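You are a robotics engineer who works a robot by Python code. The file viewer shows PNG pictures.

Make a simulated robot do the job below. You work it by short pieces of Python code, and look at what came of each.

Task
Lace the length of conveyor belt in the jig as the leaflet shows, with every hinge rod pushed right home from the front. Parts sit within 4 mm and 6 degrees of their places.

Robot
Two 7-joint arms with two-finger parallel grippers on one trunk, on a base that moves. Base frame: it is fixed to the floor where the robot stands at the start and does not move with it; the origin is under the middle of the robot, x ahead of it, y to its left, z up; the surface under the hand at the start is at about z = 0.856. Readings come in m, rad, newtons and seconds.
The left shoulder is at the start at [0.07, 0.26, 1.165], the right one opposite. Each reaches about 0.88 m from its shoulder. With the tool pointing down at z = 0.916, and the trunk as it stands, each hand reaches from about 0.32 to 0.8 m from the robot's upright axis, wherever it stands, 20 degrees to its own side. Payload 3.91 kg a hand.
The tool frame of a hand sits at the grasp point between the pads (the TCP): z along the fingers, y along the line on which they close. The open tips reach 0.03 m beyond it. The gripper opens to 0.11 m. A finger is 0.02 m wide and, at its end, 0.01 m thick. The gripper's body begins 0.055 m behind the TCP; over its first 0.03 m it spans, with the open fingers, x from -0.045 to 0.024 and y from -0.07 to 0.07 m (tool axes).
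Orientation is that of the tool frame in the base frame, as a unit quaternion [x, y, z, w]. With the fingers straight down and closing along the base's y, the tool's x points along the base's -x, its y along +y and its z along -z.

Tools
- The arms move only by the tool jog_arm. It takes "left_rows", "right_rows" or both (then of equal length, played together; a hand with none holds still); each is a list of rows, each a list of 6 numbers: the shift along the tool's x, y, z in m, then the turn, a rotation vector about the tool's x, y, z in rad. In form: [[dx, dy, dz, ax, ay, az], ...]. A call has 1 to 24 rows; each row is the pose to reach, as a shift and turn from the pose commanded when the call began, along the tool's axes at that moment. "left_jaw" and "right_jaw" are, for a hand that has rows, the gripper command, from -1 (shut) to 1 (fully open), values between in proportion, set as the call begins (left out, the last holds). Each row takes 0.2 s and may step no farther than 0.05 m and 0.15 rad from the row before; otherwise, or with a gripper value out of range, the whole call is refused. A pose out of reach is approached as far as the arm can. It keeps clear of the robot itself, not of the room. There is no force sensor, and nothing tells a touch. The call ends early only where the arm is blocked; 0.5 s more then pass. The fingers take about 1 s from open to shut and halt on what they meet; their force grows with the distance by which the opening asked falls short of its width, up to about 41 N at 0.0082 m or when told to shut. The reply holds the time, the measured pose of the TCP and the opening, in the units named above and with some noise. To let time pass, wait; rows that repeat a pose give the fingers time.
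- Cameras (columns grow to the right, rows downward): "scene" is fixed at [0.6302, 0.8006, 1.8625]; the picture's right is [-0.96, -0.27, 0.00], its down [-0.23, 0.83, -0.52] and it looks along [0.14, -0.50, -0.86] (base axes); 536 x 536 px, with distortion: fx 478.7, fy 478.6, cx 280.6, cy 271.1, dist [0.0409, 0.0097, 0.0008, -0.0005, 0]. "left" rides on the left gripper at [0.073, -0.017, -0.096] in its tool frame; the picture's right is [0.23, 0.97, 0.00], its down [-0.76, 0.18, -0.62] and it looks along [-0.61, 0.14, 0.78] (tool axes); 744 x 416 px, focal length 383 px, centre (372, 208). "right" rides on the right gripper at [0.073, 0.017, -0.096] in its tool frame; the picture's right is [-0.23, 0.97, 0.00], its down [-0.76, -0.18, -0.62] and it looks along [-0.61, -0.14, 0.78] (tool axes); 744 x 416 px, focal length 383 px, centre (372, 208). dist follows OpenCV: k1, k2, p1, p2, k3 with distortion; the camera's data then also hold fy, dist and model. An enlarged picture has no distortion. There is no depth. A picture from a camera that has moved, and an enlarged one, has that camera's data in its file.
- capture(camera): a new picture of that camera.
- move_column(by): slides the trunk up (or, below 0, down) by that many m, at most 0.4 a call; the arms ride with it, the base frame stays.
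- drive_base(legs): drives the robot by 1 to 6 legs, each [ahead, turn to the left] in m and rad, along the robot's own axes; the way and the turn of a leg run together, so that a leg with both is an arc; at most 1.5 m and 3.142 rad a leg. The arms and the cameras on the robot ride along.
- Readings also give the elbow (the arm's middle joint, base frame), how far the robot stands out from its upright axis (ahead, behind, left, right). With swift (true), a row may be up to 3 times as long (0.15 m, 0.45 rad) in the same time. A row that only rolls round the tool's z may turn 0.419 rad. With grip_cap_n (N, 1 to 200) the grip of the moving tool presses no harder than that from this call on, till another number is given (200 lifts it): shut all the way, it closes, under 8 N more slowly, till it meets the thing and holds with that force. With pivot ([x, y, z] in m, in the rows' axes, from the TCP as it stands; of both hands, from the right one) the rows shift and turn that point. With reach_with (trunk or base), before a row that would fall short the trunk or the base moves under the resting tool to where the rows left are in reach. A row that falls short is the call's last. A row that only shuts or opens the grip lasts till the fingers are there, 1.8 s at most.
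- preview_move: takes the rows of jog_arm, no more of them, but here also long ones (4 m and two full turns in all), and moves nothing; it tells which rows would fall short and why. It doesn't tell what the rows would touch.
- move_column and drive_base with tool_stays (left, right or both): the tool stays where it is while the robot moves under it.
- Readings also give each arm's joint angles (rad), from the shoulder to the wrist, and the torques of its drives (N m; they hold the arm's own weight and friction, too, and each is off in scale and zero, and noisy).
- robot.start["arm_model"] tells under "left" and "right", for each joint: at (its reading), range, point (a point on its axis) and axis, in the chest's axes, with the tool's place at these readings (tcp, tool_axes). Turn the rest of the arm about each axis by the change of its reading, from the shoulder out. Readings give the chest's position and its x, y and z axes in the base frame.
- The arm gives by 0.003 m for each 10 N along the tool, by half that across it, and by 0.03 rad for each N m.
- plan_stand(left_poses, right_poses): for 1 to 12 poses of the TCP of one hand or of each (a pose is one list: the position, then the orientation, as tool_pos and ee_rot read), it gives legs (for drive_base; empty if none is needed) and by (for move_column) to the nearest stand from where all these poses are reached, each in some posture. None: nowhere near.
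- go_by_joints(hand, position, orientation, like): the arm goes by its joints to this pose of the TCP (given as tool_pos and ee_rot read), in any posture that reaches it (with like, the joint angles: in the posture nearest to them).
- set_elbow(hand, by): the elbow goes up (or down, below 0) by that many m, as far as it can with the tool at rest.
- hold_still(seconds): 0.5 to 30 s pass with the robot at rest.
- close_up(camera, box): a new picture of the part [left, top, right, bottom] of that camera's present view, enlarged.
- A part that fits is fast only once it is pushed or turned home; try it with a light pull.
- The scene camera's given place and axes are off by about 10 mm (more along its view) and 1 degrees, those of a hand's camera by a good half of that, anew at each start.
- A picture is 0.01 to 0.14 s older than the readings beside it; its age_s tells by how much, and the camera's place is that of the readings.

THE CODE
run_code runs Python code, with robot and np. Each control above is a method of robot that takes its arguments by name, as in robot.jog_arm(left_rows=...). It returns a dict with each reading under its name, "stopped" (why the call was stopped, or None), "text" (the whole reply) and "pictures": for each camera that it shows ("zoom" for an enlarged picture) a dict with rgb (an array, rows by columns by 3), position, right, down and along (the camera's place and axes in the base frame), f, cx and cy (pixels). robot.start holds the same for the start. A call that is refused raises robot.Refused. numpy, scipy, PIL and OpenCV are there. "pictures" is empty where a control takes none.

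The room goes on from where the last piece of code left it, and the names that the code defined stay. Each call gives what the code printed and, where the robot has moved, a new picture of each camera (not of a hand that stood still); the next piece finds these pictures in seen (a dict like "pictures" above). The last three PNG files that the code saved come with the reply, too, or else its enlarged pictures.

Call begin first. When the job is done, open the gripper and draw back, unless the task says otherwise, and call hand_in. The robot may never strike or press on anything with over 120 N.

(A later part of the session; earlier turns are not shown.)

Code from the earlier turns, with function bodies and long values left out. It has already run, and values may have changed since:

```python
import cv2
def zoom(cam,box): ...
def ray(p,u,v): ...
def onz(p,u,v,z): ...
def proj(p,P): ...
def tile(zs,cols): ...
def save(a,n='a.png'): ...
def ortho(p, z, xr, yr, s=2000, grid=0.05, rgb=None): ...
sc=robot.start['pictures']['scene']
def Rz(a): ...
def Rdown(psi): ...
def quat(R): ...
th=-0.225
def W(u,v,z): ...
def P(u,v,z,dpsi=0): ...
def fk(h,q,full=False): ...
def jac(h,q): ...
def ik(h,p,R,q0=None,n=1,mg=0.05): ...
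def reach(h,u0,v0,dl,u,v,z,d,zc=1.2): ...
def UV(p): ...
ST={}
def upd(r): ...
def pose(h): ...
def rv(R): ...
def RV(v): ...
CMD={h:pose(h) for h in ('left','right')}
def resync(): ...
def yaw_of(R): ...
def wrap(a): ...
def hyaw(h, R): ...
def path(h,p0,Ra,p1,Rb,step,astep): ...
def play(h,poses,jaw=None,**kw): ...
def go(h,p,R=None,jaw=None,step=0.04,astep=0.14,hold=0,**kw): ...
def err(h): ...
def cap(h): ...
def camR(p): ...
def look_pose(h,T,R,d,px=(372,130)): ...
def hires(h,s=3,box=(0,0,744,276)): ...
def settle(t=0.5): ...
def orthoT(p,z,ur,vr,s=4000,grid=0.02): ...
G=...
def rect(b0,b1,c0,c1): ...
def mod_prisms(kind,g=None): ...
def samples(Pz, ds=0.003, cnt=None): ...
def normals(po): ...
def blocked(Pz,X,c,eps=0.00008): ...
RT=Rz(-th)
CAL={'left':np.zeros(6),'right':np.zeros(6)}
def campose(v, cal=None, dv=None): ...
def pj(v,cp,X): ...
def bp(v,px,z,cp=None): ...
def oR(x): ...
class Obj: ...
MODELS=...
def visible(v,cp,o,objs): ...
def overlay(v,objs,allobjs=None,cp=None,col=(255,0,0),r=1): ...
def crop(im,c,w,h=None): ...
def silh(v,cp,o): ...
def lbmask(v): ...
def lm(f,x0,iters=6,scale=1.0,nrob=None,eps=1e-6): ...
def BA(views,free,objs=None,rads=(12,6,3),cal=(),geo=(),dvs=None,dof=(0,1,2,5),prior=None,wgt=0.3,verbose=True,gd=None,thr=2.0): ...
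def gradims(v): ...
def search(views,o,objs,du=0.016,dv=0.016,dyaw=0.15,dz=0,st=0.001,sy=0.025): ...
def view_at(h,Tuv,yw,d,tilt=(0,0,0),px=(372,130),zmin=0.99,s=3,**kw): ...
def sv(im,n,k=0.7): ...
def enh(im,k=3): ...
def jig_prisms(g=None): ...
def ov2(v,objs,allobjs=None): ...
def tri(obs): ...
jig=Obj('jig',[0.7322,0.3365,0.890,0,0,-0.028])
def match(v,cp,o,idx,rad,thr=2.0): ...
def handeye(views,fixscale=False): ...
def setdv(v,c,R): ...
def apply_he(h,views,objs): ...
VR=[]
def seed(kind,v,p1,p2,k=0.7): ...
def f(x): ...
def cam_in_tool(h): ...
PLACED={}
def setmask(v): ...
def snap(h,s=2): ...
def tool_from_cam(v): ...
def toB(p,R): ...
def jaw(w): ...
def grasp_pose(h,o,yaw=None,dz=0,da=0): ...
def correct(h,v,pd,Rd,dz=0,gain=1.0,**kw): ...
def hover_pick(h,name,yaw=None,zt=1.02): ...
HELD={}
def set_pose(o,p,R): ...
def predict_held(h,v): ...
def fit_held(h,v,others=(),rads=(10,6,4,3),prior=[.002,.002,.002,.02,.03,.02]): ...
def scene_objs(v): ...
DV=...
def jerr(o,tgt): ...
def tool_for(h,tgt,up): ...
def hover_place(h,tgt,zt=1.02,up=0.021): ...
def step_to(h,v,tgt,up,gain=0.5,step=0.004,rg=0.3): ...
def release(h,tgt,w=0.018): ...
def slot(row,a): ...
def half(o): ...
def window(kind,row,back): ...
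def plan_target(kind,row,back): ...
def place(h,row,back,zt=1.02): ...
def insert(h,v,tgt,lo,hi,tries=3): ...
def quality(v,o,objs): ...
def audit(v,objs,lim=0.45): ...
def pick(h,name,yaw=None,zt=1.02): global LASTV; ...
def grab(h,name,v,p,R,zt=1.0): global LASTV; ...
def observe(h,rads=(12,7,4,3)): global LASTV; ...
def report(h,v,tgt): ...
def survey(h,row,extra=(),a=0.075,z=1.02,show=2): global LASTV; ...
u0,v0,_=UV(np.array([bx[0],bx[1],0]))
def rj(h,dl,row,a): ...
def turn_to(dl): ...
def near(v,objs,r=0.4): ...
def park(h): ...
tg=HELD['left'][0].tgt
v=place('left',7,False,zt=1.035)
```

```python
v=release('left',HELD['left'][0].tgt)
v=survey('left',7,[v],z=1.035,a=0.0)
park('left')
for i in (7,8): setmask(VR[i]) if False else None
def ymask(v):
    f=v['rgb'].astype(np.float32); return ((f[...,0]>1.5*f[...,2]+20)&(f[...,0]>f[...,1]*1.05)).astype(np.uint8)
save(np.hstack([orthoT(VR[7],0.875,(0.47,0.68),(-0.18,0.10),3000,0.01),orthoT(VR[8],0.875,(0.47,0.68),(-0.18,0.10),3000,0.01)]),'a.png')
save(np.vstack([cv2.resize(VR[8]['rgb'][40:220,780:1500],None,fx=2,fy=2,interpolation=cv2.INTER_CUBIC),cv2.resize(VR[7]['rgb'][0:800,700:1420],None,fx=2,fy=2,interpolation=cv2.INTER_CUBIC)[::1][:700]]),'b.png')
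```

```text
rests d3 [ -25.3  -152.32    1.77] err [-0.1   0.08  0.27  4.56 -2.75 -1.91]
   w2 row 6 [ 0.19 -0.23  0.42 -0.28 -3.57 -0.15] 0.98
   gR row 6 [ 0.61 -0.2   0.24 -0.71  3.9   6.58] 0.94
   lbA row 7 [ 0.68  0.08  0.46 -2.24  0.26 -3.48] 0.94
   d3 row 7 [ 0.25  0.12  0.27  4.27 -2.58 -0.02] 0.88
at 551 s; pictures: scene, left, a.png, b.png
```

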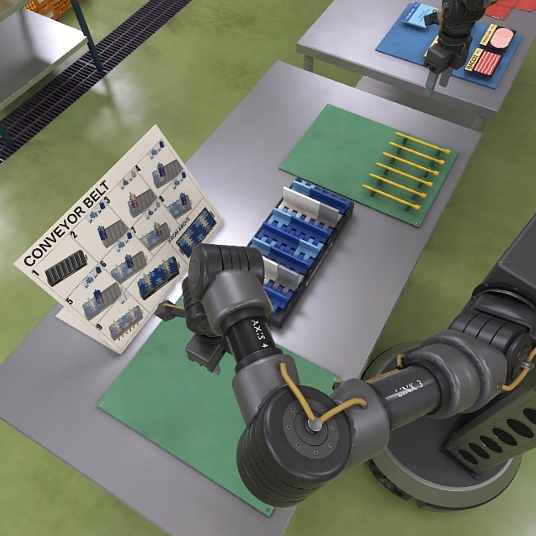

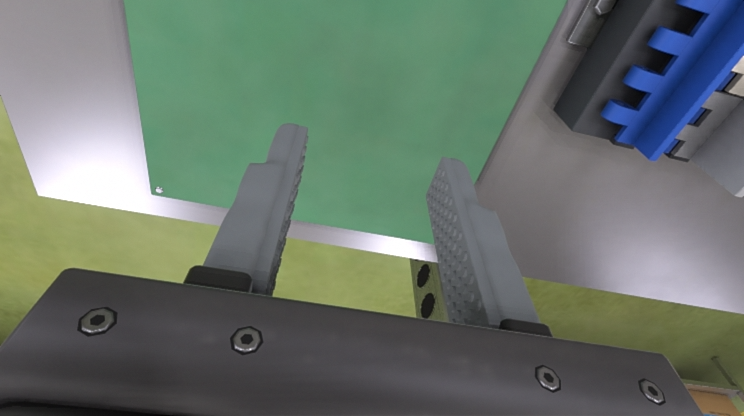

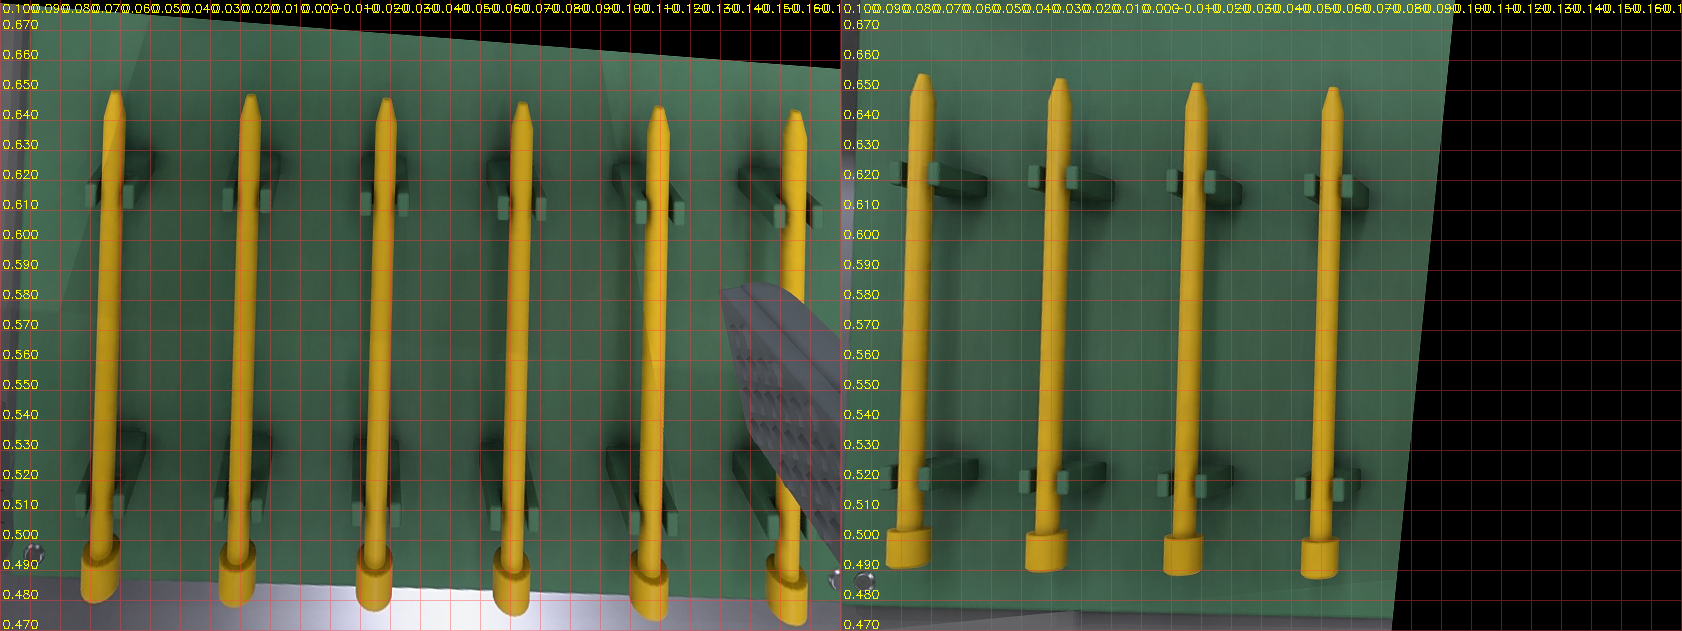

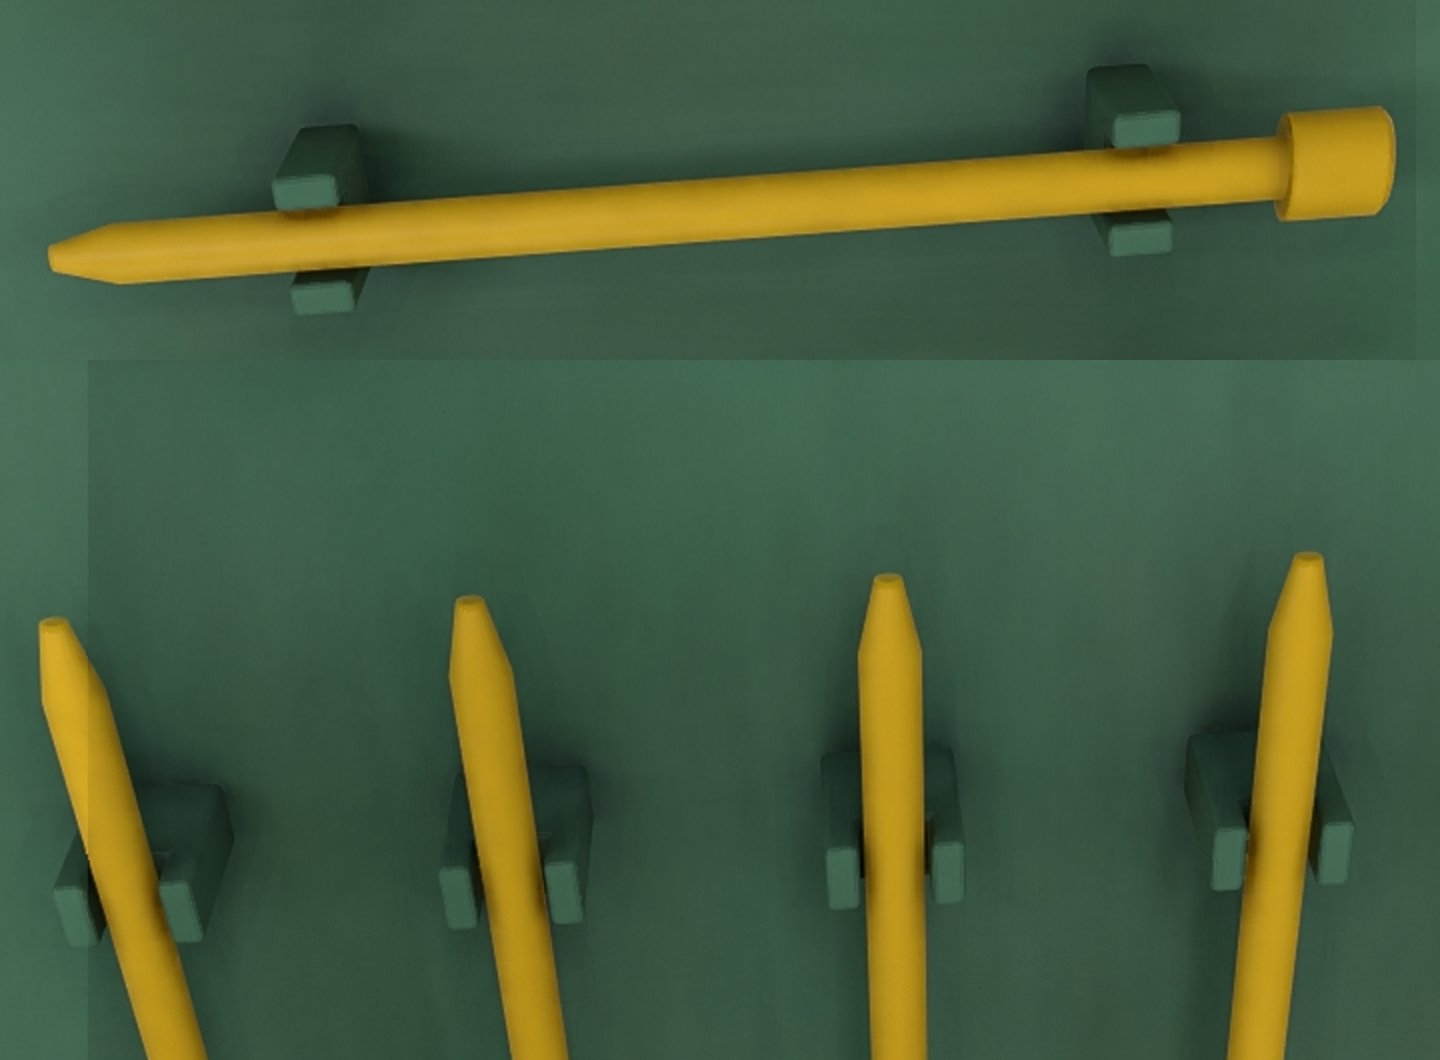

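```python
GR=dict(rs=0.0034,rhd=0.006,hl=0.012,Ls=0.150,cone=0.009,rt=0.0015)
def circ(r,n=32): t=np.arange(n)*2*np.pi/n; return np.c_[r*np.cos(t),r*np.sin(t)]
def rod_prisms(g=None):
    g=GR if (g is None or 'rs' not in g) else g; A=list(range(32))
    return [dict(poly=circ(g['rs']),a=(0,g['Ls']-g['cone']),smooth=A,skipe=A),
            dict(poly=circ(g['rhd']),a=(-g['hl'],0),smooth=A),
            dict(poly=circ(g['rt'],12),a=(g['Ls']-0.0001,g['Ls']),skip=A),
            dict(poly=circ(0.0025,12),a=(g['Ls']-g['cone'],g['Ls']-0.0045),noedge=1),
            dict(poly=circ(g['rt']*1.05,12),a=(g['Ls']-g['cone'],g['Ls']-0.0003),noedge=1)]
MODELS['rod']=rod_prisms
print(tri([(VR[8],(780+48/2,40+260/2)),(VR[7],(700+1308/2,(558-360)/2))]))
RODS={}
for i in range(6): RODS[i]=Obj('rod',[0.5035-0.001*i,0.075-0.045*i,0.8805,0,0,-0.025],'rod%d'%i)
RL=list(RODS.values()); VRr=[VR[8],VR[7],VR[5],VR[6],VR[3]]
for o in RL: print(search(VRr,o,RL,du=0.004,dv=0.004,dz=0.003,dyaw=0.01,sy=0.005),o.x)
BA(VRr,RL,rads=(8,5,3),dof=(0,1,2,4,5)); BA(VRr,RL,rads=(8,5,3),dof=(0,1,2,4,5),geo=['rs','rhd','hl','Ls'],gd=GR)
for o in RL: print(o.x)
print(GR)
save(overlay(VR[8],RL)[:700,700:1600],'a.png')
def rr(h,u0,dl,u,v,z,d): return int(1000*reach(h,u0,v0,dl,u,v,z,d,zc=1.166)[0])
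for u0_ in (0.03,0.08,0.12):
    for dl in (0,0.15,0.3,0.45):
        print(u0_,dl,'pick',[rr('right',u0_,dl,0.49,vv,0.905,np.pi) for vv in (0.075,-0.15)],'ins',[[rr('right',u0_,dl,uu,vv,0.925,np.pi) for uu in (0.48,0.65)] for vv in (0.206,0.31,0.41,0.46)])
```

```text
(array([ 0.6537, -0.0697,  0.8784]), [array([0.6, 0.6]), array([ 0.8, -0.6])])
4.476370431326486 [ 0.5065  0.071   0.8775  0.      0.     -0.035 ]
4.316362295132094 [ 0.5055  0.026   0.8775  0.      0.     -0.035 ]
3.8649792116079755 [ 0.5055 -0.019   0.8835  0.      0.     -0.035 ]
4.301908070370693 [ 0.5045 -0.064   0.8805  0.      0.     -0.035 ]
5.668127775192261 [ 0.5035 -0.109   0.8825  0.      0.     -0.025 ]
5.213210756415563 [ 0.5025 -0.154   0.8795  0.      0.     -0.03  ]
n 2417 median px 0.42 inl 0.79
n 2639 median px 0.26 inl 0.89
[ 0.5066  0.0683  0.8776  0.     -0.0019 -0.0227]
[ 0.5057  0.0233  0.8776  0.     -0.0023 -0.0226]
[ 0.5047 -0.0216  0.8777  0.     -0.0023 -0.0221]
[ 0.5037 -0.0665  0.8773  0.     -0.0047 -0.0225]
[ 0.5039 -0.1094  0.8827  0.      0.0121 -0.0262]
[ 0.5015 -0.1564  0.8769  0.     -0.0037 -0.0203]
{'rs': np.float64(0.003479816488042272), 'rhd': np.float64(0.005796905939071338), 'hl': np.float64(0.011192064723072515), 'Ls': np.float64(0.1497446363020134), 'cone': 0.009, 'rt': 0.0015}
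0.03 0 pick [0, 0] ins [[0, 0], [0, 0], [0, 43], [23, 73]]
0.03 0.15 pick [0, 0] ins [[0, 0], [0, 0], [0, 0], [0, 26]]
0.03 0.3 pick [0, 0] ins [[0, 0], [0, 0], [0, 0], [0, 0]]
0.03 0.45 pick [6, 0] ins [[0, 0], [0, 0], [0, 0], [0, 0]]
0.08 0 pick [0, 0] ins [[0, 0], [0, 0], [0, 21], [22, 53]]
0.08 0.15 pick [0, 0] ins [[0, 0], [0, 0], [0, 0], [0, 7]]
0.08 0.3 pick [20, 67] ins [[0, 0], [0, 0], [0, 0], [0, 0]]
0.08 0.45 pick [47, 0] ins [[34, 0], [0, 0], [0, 0], [0, 0]]
0.12 0 pick [0, 0] ins [[0, 0], [0, 0], [0, 6], [26, 40]]
0.12 0.15 pick [21, 19] ins [[0, 0], [0, 0], [0, 0], [0, 0]]
0.12 0.3 pick [52, 85] ins [[29, 0], [0, 0], [0, 0], [0, 0]]
0.12 0.45 pick [79, 0] ins [[63, 0], [5, 0], [0, 0], [0, 0]]
at 551 s; pictures: a.png
```

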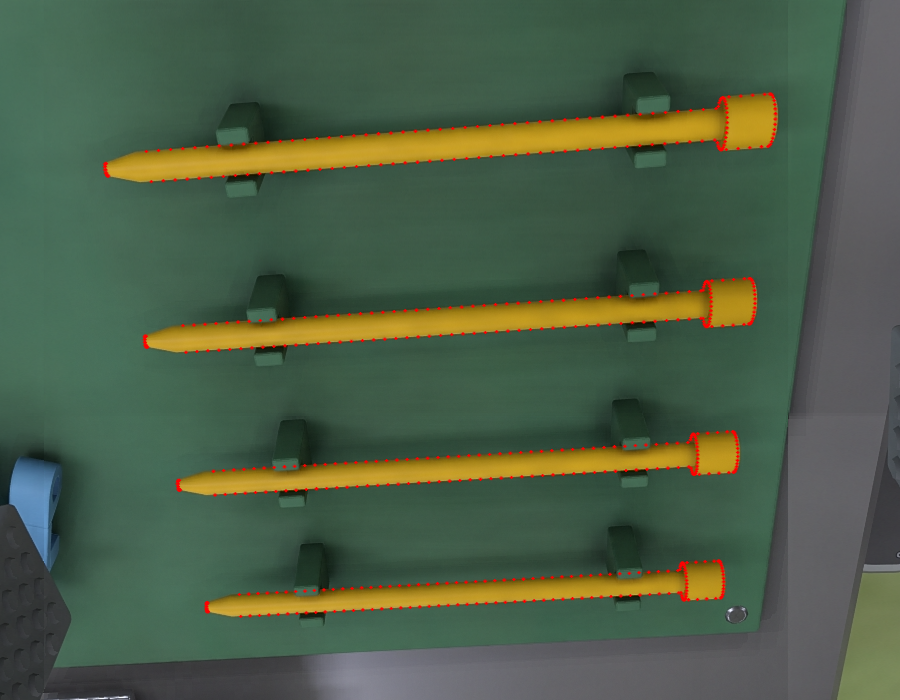

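```python
for i,o in RODS.items(): o.x=np.array([0.5066-0.001*i,0.0683-0.04495*i,0.8776,0,0,-0.0225])
d=-(ST['robot x, y, heading'][2]-th)
r=upd(robot.drive_base(legs=[[0,float(d)],[-0.12,0],[0,0.25]])); print(r['stopped'],r['robot x, y, heading']); settle(); resync()
bx=ST['robot x, y, heading']; u0,v0,_=UV(np.array([bx[0],bx[1],0])); print(u0,v0,bx[2]-th, UV(CMD['left'][0]),UV(CMD['right'][0]))
lib11=r'''
RA=-0.0115; RZ=0.025
def rod_grasp(o): return o.w(np.array([RA,0,0]))+[0,0,RZ],Rdown(np.pi+o.x[5])
def rod_hover(i):
    global LASTV
    h='right'; o=RODS[i]; p,R=rod_grasp(o)
    pc=CMD[h][0].copy()
    if pc[2]<0.99: pc[2]=1.0; go(h,pc)
    go(h,*toB(np.r_[p[:2],1.0],R),jaw=jaw(0.03))
    go(h,*toB(p+[0,0,0.03],R),step=0.02,hold=1)
    v=snap(h); objs=list(RODS.values()); v['objs']=objs; LASTV=v
    BA([v],[o],objs,rads=(16,9,5,3),dvs=(0.001,0.0015),dof=(0,1,5),prior=[.001,.0005,.0003,.2,.2,.003])
    p,R=rod_grasp(o); pt,Rt=tool_from_cam(v); q=quality(v,o,objs)
    print('hover err',((pt-p-[0,0,0.03])*1000).round(1),(rv(Rt@R.T)*1000).round(1),'dv',(v['dv']*1000).round(1),'q',q,np.round(ST[h+'_joint angles'],2))
    assert q>0.55
    return v,p,R
'''
exec(lib11)
v,p,R=rod_hover(0)
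sv(overlay(v,v['objs']),'a.png',1)
```

```text
None [0.117, 0.2782, 0.031]
0.05198272058201478 0.2972911649559942 0.254 [0.3203 0.8871 1.0596] [0.6416 0.0671 1.0619]
n 259 median px 0.44 inl 0.86
hover err [-0.4 -0.8 -0.8] [-1.8 -0.1  6.4] dv [ 0.4  0.5  0.8 -0.2 -0.  -0.1] q 0.99 [ 2.1   0.9  -2.21  2.41 -1.2   0.06  0.12]
at 558 s; pictures: scene, right, left, a.png
```

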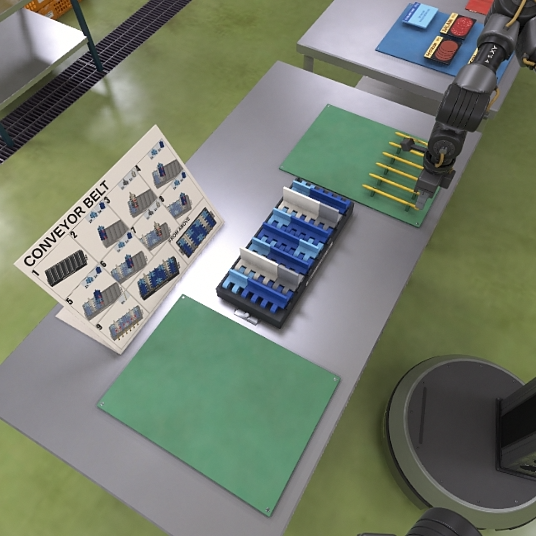

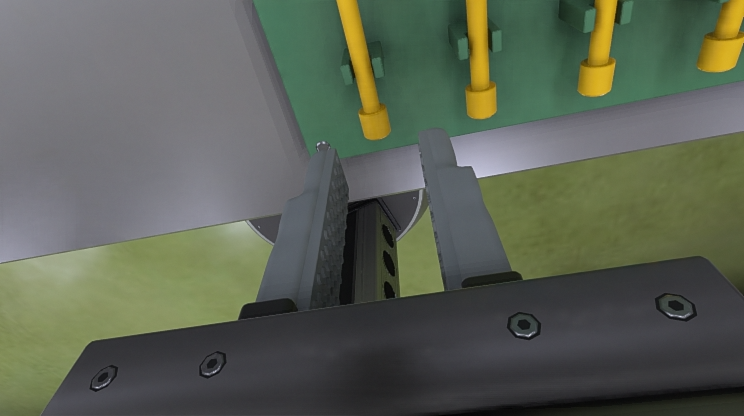

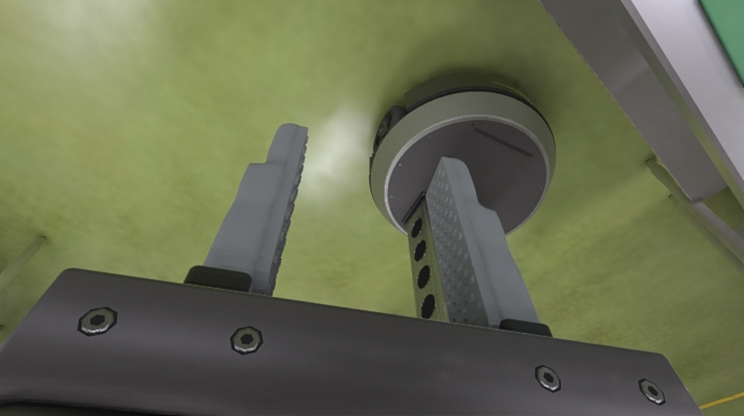

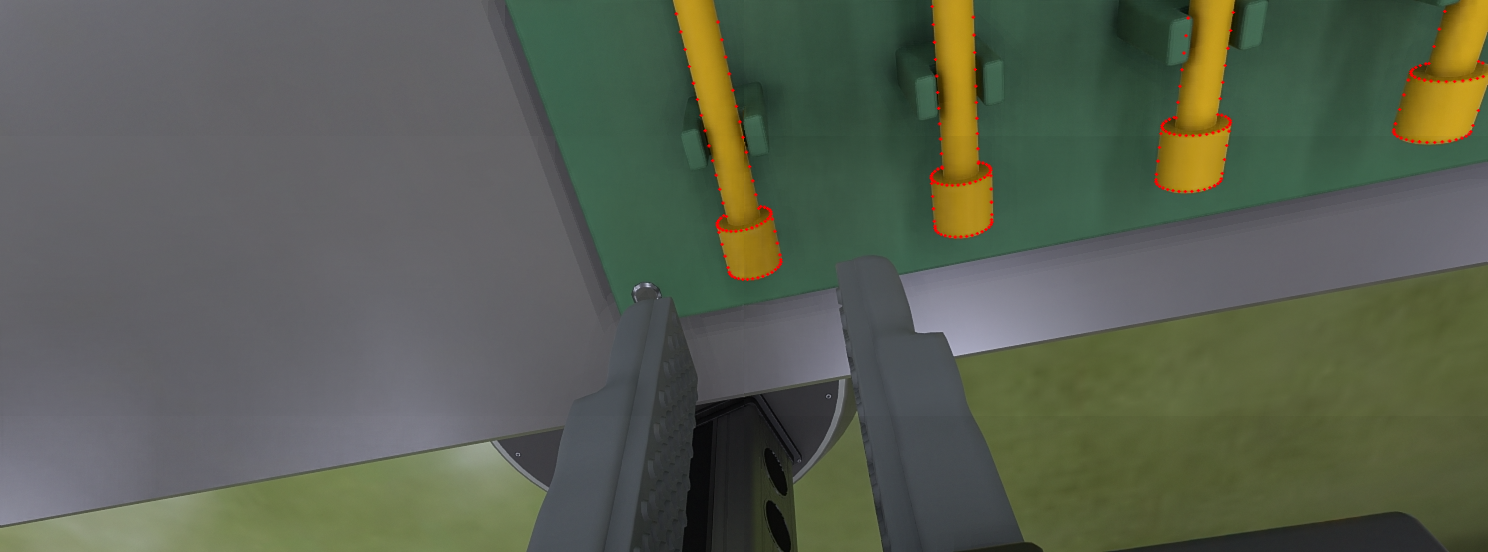

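```python
lib12=r'''
def rod_grab(i,v,p,R):
    global LASTV
    h='right'; o=RODS[i]; p=p-R@np.array([0,0.00045,0])
    correct(h,v,p,R,step=0.012,hold=1)
    go(h,CMD[h][0],jaw=jaw(0.016),hold=1)
    go(h,CMD[h][0],jaw=-1,hold=3); print('grip',ST[h+'_grip_width'])
    assert 0.008<ST[h+'_grip_width']<0.0135
    HELD[h]=(o,R.T@(o.x[:3]-p),R.T@oR(o.x)); del RODS[i]
    go(h,CMD[h][0]+[0,0,0.02],step=0.005)
    go(h,CMD[h][0]+[0,0,0.04],step=0.02)
    v=snap(h); predict_held(h,v); old=HELD[h]; v['objs']=[o]; LASTV=v
    BA([v],[o],[o],rads=(10,6,3),dof=(0,1,2,4,5),prior=[.002,.001,.001,.02,.01,.02],verbose=False)
    rehold(h,v); print('q',quality(v,o,[o])); return v
def rehold(h,v):
    o=HELD[h][0]; pt,Rt=tool_from_cam(v); HELD[h]=(o,Rt.T@(o.x[:3]-pt),Rt.T@oR(o.x))
    print('rod in hand',(HELD[h][1]*1000).round(1),'dir',(HELD[h][2][:,0]*1000).round(1))
CAL['scene']=CAL.get('scene',np.zeros(6))
def scene_view(P,w=100):
    R=RT@camR(sc); c=RT@sc['position']; cal=CAL['scene']; c=c+R@cal[:3]; R=R@RV(cal[3:])
    q=dict(sc,position=c,right=R[:,0],down=R[:,1],along=R[:,2]); u_,v_=proj(q,P)
    z=dict(zoom('scene',[u_-w/2,v_-w/2,u_+w/2,v_+w/2])); z['cx']-=0.5; z['cy']-=0.5; z['hand']='scene'; return z
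'''
exec(lib12)
v=rod_grab(0,v,p,R)
PL=list(PLACED.values())
vs=[scene_view(jig.w(np.array([0,b,0.02])),120) for b in (0.1,-0.1)]
sv(overlay(v,v['objs']),'a.png')
save(tile([overlay(z,PL,PL+[jig]) for z in vs],2),'b.png')
```

```text
grip 0.0103
rod in hand [11.4  0.5 25. ] dir [1000.     9.4    0.4]
q 0.95
at 564 s; pictures: scene, right, a.png, b.png
```

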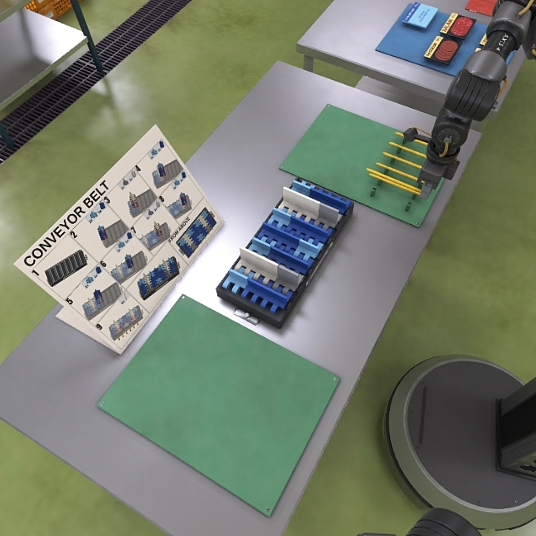

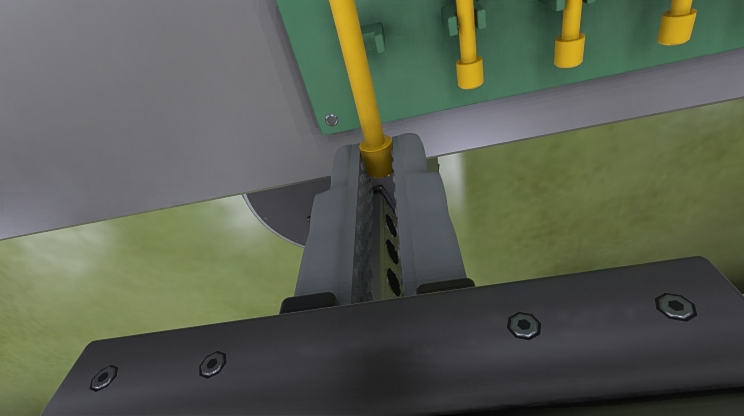

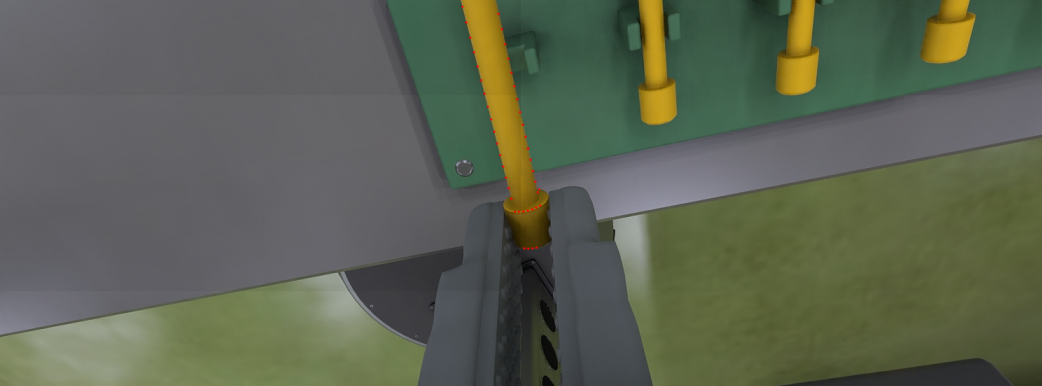

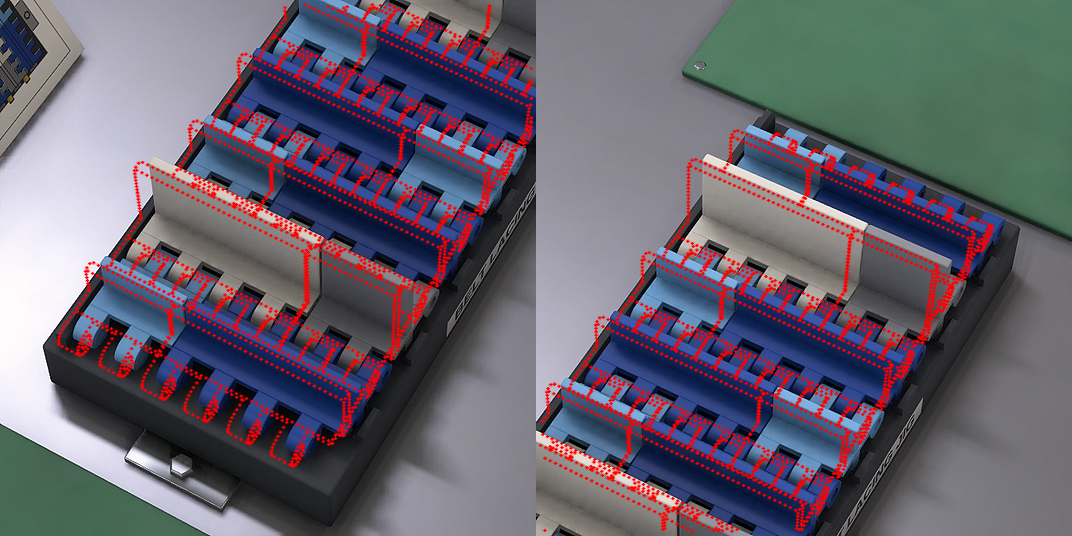

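```python
CAL['scene']=np.array([0,0,0,-0.0023,-0.0065,0])
vs=[scene_view(jig.w(np.array([0,b,0.02])),100) for b in (0.12,0,-0.12)]+[scene_view(np.array([0.58,-0.06,0.877]),100)]
PLJ=PL+[jig]+list(RODS.values())
BA(vs,[],PLJ,rads=(8,5,3,3),cal=['scene']); print(CAL['scene'],[audit(z,PLJ) for z in vs[-1:]])
lib13=r'''
def hinge(i):
    # centre line of hinge i (between rows i and i+1) in jig axes, from the measured modules: b and z at a=0
    B=[];Z=[]
    for o in PLACED.values():
        if o.kind=='rod': continue
        l=jig.l(o.x[:3]); r_=int(round(4-l[1]/0.0508))
        if r_ in (i,i+1): B.append(l[1]+(-0.0254 if r_==i else 0.0254)); Z.append(l[2]+G['R'])
    return np.mean(B),np.mean(Z)
AF=-0.0757
def rod_target(i,depth):
    b,z=hinge(i); return np.array([AF+depth-GR['Ls'],b,z])
def rod_tool(tg):
    o,pl,Rl=HELD['right']; Rj=oR(jig.x); d=Rl[:,0]
    Rt=Rj@Rdown(np.pi); Rt=Rt@RV(np.cross(d,[1,0,0]))
    return jig.w(tg)-Rt@pl,Rt
def rod_stage(i,depth=-0.022):
    p,R=rod_tool(rod_target(i,depth)); pc=CMD['right'][0].copy()
    z=p[2]+0.04; pc[2]=z; go('right',pc)
    q=UV(pc); go('right',*toB(np.r_[p[0]-0.002,q[1],z],R))
    go('right',*toB(p+[0,0,0.04],R),step=0.035); go('right',*toB(p,R),step=0.012,hold=1)
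def left_watch(i,d=0.38):
    b,z=hinge(i); Tt=jig.w(np.array([-0.11,b,z])); R=Rdown(th-1.6)@RV((0,-0.5,0))
    p=look_pose('left',RT.T@Tt,R,d,(372,175)); print('left at',UV(p)); assert p[2]>0.995
    pc=CMD['left'][0].copy()
    if np.linalg.norm(pc-p)>0.12:
        go('left',np.r_[p[:2],1.06],R,jaw=1)
    go('left',p,R,jaw=1,hold=1)
'''
exec(lib13)
print([np.round(np.array(hinge(i))*1000,2) for i in range(1,7)])
go('left',W(0.55,0.80,1.06))
left_watch(1)
rod_stage(1)
print(err('right'),ST['right_joint angles'],ST['left_joint angles'])
sv(tile([overlay(z,PL+list(RODS.values()),PLJ) for z in vs[::3]],2),'b.png',0.8)
```

```text
n 7300 median px 0.38 inl 0.81
  POOR FIT {'rod5': 0.38}
[ 0.0012  0.0008 -0.0031 -0.0023 -0.0074  0.0007] [{'lbL': None, 'd2': None, 'w1': None, 'gL': None, 'lbD': None, 'd4': None, 'd1': None, 'lbB': None, 'lbC': None, 'd5': None, 'w2': None, 'gR': None, 'lbA': None, 'd3': None, 'jig': None, 'rod1': 0.63, 'rod2': 0.6, 'rod3': 0.52, 'rod4': 0.6, 'rod5': 0.38}]
[array([126.62,   9.16]), array([76.05,  9.24]), array([25.34,  9.35]), array([-25.4 ,   9.44]), array([-76.26,   9.56]), array([-127.06,    9.7 ])]
left at [0.6033 0.6846 1.0289]
[ 0.3  0.2 -1.5  0.   0.4 -0.6] [1.913, -0.185, -1.99, 1.62, -1.07, 0.312, 0.511] [1.927, 0.431, -2.082, 1.045, -1.201, 0.93, 0.429]
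at 575 s; pictures: scene, right, left, b.png
```

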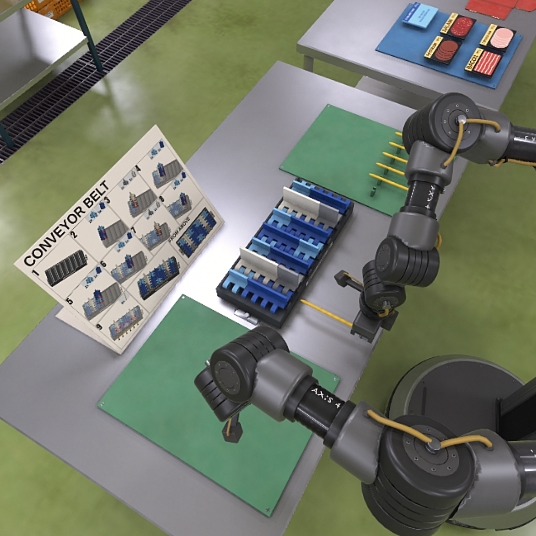

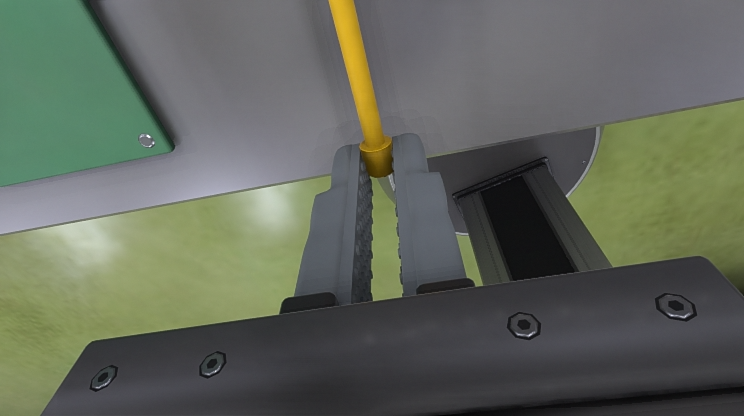

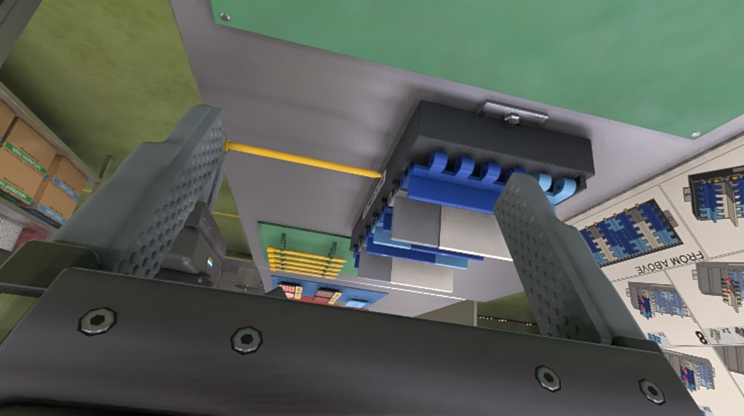

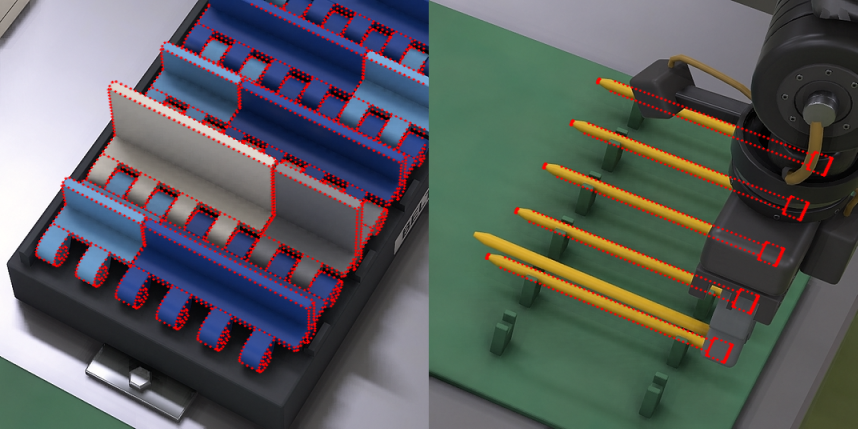

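```python
lib14=r'''
def mask_hand(v,pt,Rt,w):
    m=v['mask'].copy() if 'mask' in v else np.zeros(v['rgb'].shape[:2],np.uint8); cp=campose(v)
    def box(xs,ys,zs):
        X=np.array([[x,y,z] for x in xs for y in ys for z in zs])@Rt.T+pt; cv2.fillConvexPoly(m,cv2.convexHull(np.int32(pj(v,cp,X))),1)
    box((-0.012,0.012),(-w/2-0.013,w/2+0.013),(0.032,0)); box((-0.012,0.012),(-w/2-0.02,w/2+0.02),(0.009,-0.055))
    box((-0.045,0.028),(-0.075,0.075),(-0.045,-0.12)); box((0.05,0.105),(-0.012,0.045),(-0.075,-0.13))
    v['mask']=m
def rod_obs(i,show=False):
    global LASTV
    h='right'; settle(); vr=hires(h,2,(186,0,558,208)) ; setmask(vr); o=HELD[h][0]
    vr['dv']=np.zeros(6); predict_held(h,vr); pt,Rt=tool_from_cam(vr)
    vl=hires('left',3,(200,80,520,270)) if False else hires('left',3,(220,110,468,248)); setmask(vl); vl['dv']=DV.get('lw',np.zeros(6))*0.5
    b,z=hinge(i); vsn=scene_view(jig.w(np.array([-0.125,b-0.01,z])),110)
    for v in (vl,vsn): mask_hand(v,pt,Rt,0.011)
    objs=[jig]+[p for p in PLACED.values() if abs(jig.l(p.x[:3])[1]-b)<0.2]
    o.nofit=True
    e1,_=BA([vl],[],objs+[o],rads=(10,6,3),dvs=(0.001,0.0015),verbose=False); DV['lw']=vl['dv']
    e2,_=BA([vsn],[],objs+[o],rads=(4,3),dvs=(0.0003,0.0005),verbose=False)
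    o.nofit=False; x0=o.x.copy()
    e3,_=BA([vl,vsn],[o],objs+[o],rads=(14,8,4,3),dof=(0,1,2,4,5),prior=[.002,.002,.002,.02,.02,.02],verbose=False)
    # where the right camera has it, for comparison
    o2=Obj('rod',x0); BA([vr],[o2],objs+[o2],rads=(8,4,3),dof=(0,1,2,4,5),prior=[.002,.001,.001,.02,.01,.02],verbose=False)
    H=jig.l(o.x[:3]); Tp=jig.l(o.w(np.array([GR['Ls'],0,0]))); H2=jig.l(o2.x[:3]); T2=jig.l(o2.w(np.array([GR['Ls'],0,0])))
    q=[quality(v,o,objs+[o]) for v in (vl,vsn)]
    res=dict(o=o,head=H-[AF-GR['Ls'],b,z],tip=Tp-[AF,b,z],views=(vl,vsn,vr),objs=objs,q=q,pt=pt,Rt=Rt,inhand=Rt.T@(o2.x[:3]-pt),head_r=H2-[AF-GR['Ls'],b,z])
    print('depth %.1f tip'%(res['tip'][0]*1000),(res['tip'][1:]*1000).round(2),'head',(res['head'][1:]*1000).round(2),'| right cam: tip',((T2-[AF,b,z])*1000).round(1),'head',(res['head_r'][1:]*1000).round(1),'in hand',(res['inhand']*1000).round(1),'res',np.round([e1,e2,e3],2),'q',q)
    LASTV=res; return res
def rod_show(s,n='a.png'):
    vl,vsn,vr=s['views']; al=s['objs']+[s['o']]
    a=overlay(vl,[s['o']],al); b=overlay(vsn,[s['o']],al)
    a=cv2.resize(a[::-1,::-1],None,fx=536/a.shape[0],fy=536/a.shape[0],interpolation=cv2.INTER_CUBIC); save(np.hstack([a[:536],b]),n)
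'''
exec(lib14)
s=rod_obs(1); rod_show(s)
```

```text
depth -22.7 tip [ 0.19 -0.28] head [-0.08 -0.5 ] | right cam: tip [-21.6   0.3  -2.2] head [-0.  -2.1] in hand [11.2  0.4 25.1] res [0.67 0.39 0.29] q [0.96, 0.94]
at 576 s; pictures: scene, a.png
```

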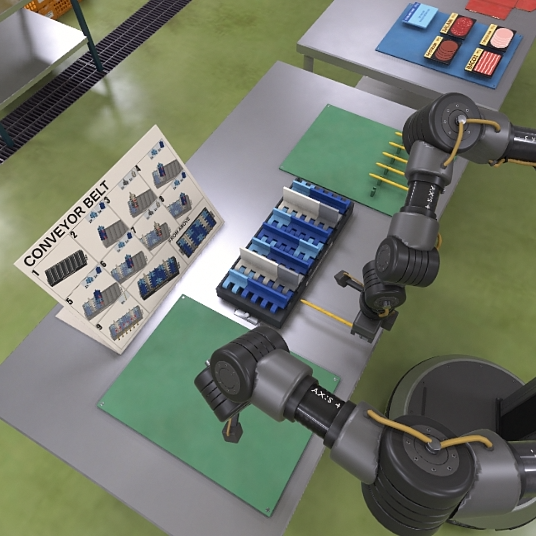

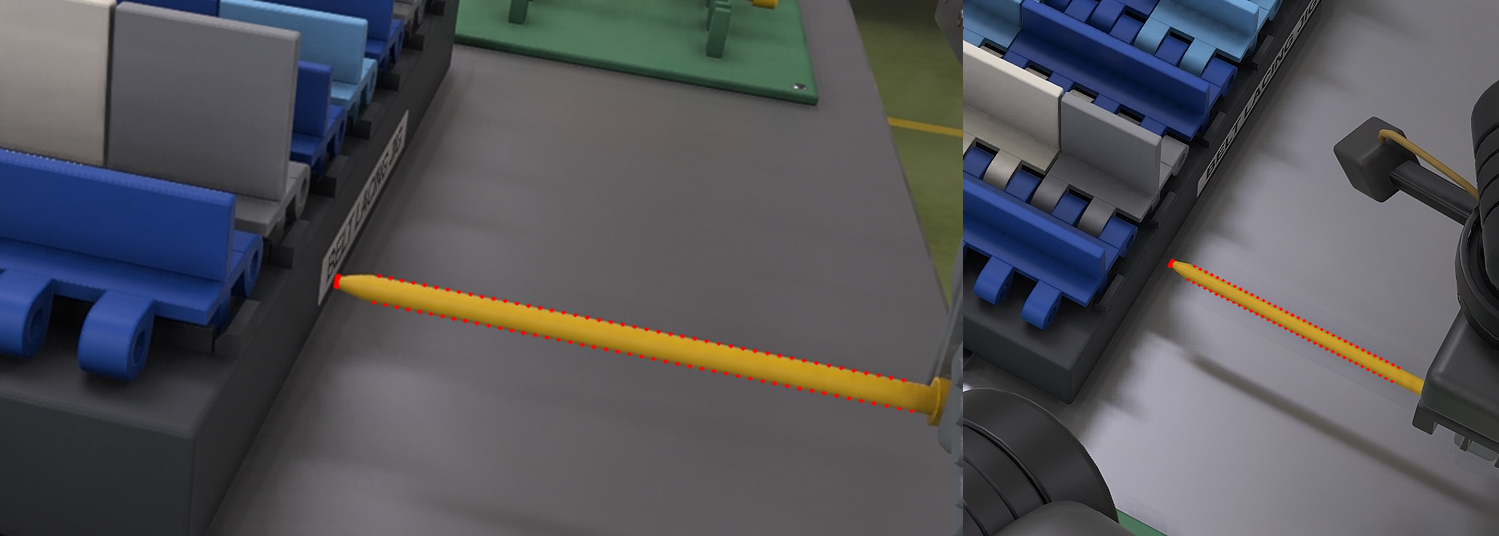

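```python
def rod_step(i,s,depth,gain=0.6,ag=0.5,step=0.008,zoff=0.0):
    # move along the hinge to the given tip depth, correcting the rod's line
    pc,Rc=CMD['right']; Rj=oR(jig.x); H=s['head']-[0,0,zoff]; Tp=s['tip']-[0,0,zoff]; L=GR['Ls']
    sl=(Tp[1:]-H[1:])/L
    dR=RV(Rj@np.array([0,ag*sl[1],-ag*sl[0]]))
    piv=s['o'].w(np.array([L*0.5,0,0])); tcp=s['o'].x[:3]-s['Rt']@HELD['right'][1]
    mid=(H+Tp)/2
    d=Rj@np.array([0,-gain*mid[1],-gain*mid[2]])+(dR@(tcp-piv)-(tcp-piv))
    p1=pc+RT.T@d; R1=RT.T@dR@RT@Rc; p2=p1+RT.T@Rj@np.array([depth-Tp[0],0,0])
    ps=[(p1,R1)]+path('right',p1,R1,p2,R1,step,0.1); play('right',ps+[ps[-1]])
    return rod_obs(i)
s=rod_step(1,s,-0.003)
vl,vsn,vr=s['views']; al=s['objs']+[s['o']]
print(vl['dv']*1000,vsn['dv']*1000)
save(cv2.resize(overlay(vl,al,al)[::-1,::-1][:,:400],None,fx=2.2,fy=2.2,interpolation=cv2.INTER_CUBIC),'a.png')
u_,v_=pj(vl,campose(vl),s['o'].w(np.array([GR['Ls'],0,0])))/3+vl['box'][:2]
save(zoom('left',[u_-62,v_-35,u_+62,v_+35])['rgb'][::-1,::-1],'b.png')
```

```text
depth -3.1 tip [-0.05  0.52] head [-0.22  0.37] | right cam: tip [-3.  -0.3 -0.1] head [-0.7  0.1] in hand [11.2  0.4 25.1] res [0.65 0.41 0.26] q [0.98, 0.95]
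[-0.6778 -0.7042  0.9944 -1.5337  0.3678  0.6872] [-0.0045  0.0215 -0.0168  0.0537  0.034   0.117 ]
at 577 s; pictures: scene, right, a.png, b.png
```

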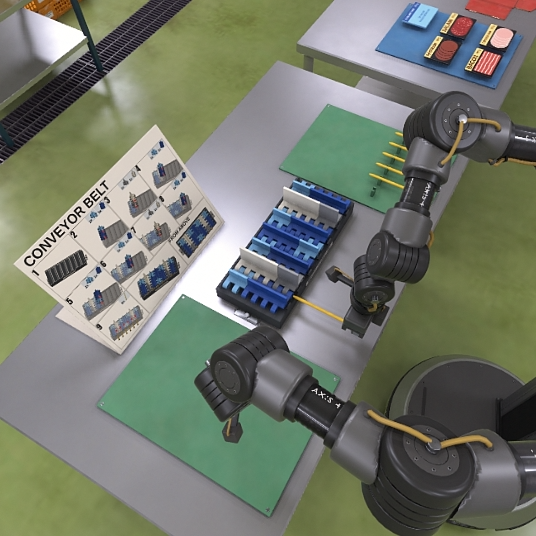

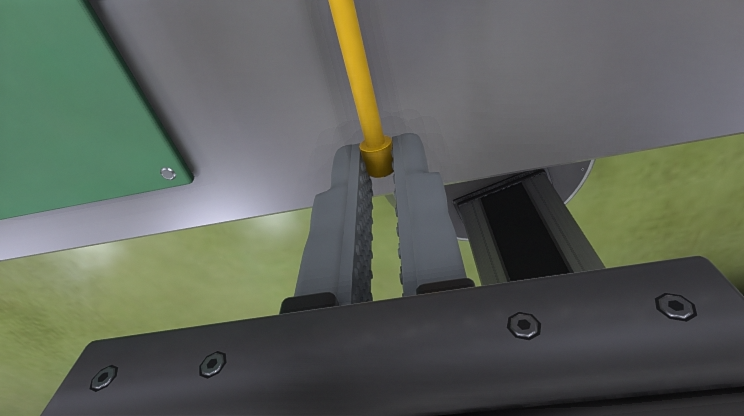

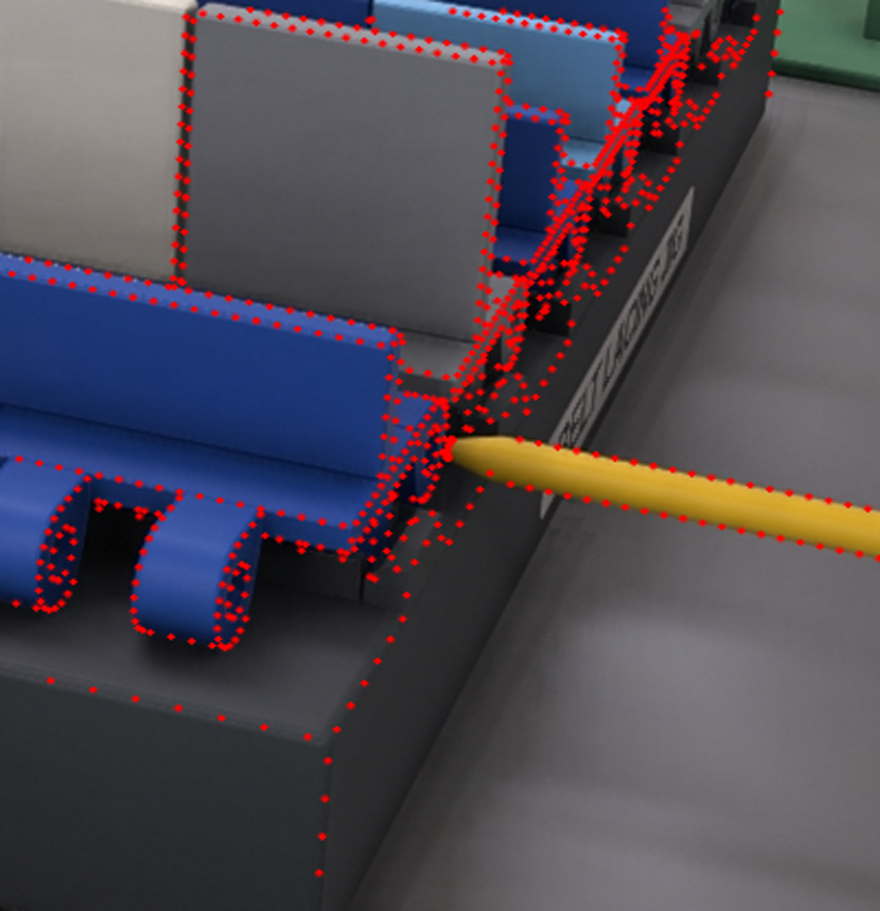

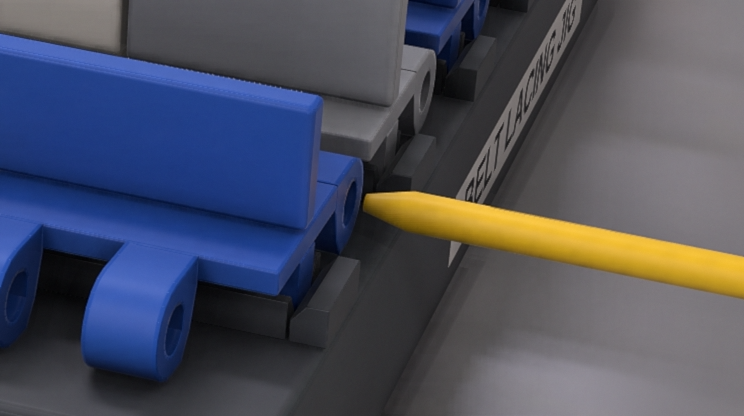

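```python
def feed(i,s,depths,**kw):
    for d in depths:
        ih=s['inhand'][0]
        s=rod_step(i,s,d,zoff=-0.0001,**kw); e=err('right'); print('    lag',e[:3],'short %.1f'%((d-s['tip'][0])*1000))
        if d-s['tip'][0]>0.003 or abs(s['inhand'][0]-ih)>0.0015 or np.abs(s['tip'][1:]).max()>0.003: print('CHECK'); break
    return s
s=feed(1,s,[0.007,0.016,0.026,0.038,0.050],gain=0.5,ag=0.3,step=0.004)
rod_show(s)
```

```text
depth 7.6 tip [-0.29  1.16] head [-0.91  0.99] | right cam: tip [ 7.5 -1.2 -1.4] head [-1.6 -0.7] in hand [11.4  0.4 25.1] res [0.87 0.48 0.23] q [1.0, 1.0]
    lag [-0.8 -0.8  0.3] short -0.6
depth 14.8 tip [-0.08  0.72] head [-0.75  0.36] | right cam: tip [14.6 -0.9 -0.5] head [-1.6 -0.2] in hand [11.2  0.4 25.1] res [0.79 0.62 0.25] q [1.0, 1.0]
    lag [ 0.1 -1.8 -0.5] short 1.2
depth 26.0 tip [-0.02  0.05] head [-0.44 -0.31] | right cam: tip [25.8  0.5 -1.6] head [-0.1 -1.4] in hand [11.3  0.3 25.1] res [0.81 0.63 0.22] q [1.0, 1.0]
    lag [-0.7 -2.7 -0.3] short 0.0
depth 37.8 tip [0.55 0.1 ] head [ 0.09 -0.21] | right cam: tip [37.8  0.7 -1.4] head [ 0.2 -1.2] in hand [11.4  0.3 25.1] res [0.93 0.7  0.26] q [1.0, 1.0]
    lag [-1.4 -1.1 -0.6] short 0.2
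depth 50.8 tip [ 0.61 -0.42] head [ 0.15 -0.8 ] | right cam: tip [50.8  0.6 -1.7] head [-0.1 -1.2] in hand [11.4  0.3 25.1] res [0.97 0.67 0.26] q [1.0, 1.0]
    lag [-0.9 -1.3 -0.6] short -0.8
at 586 s; pictures: scene, right, a.png
```

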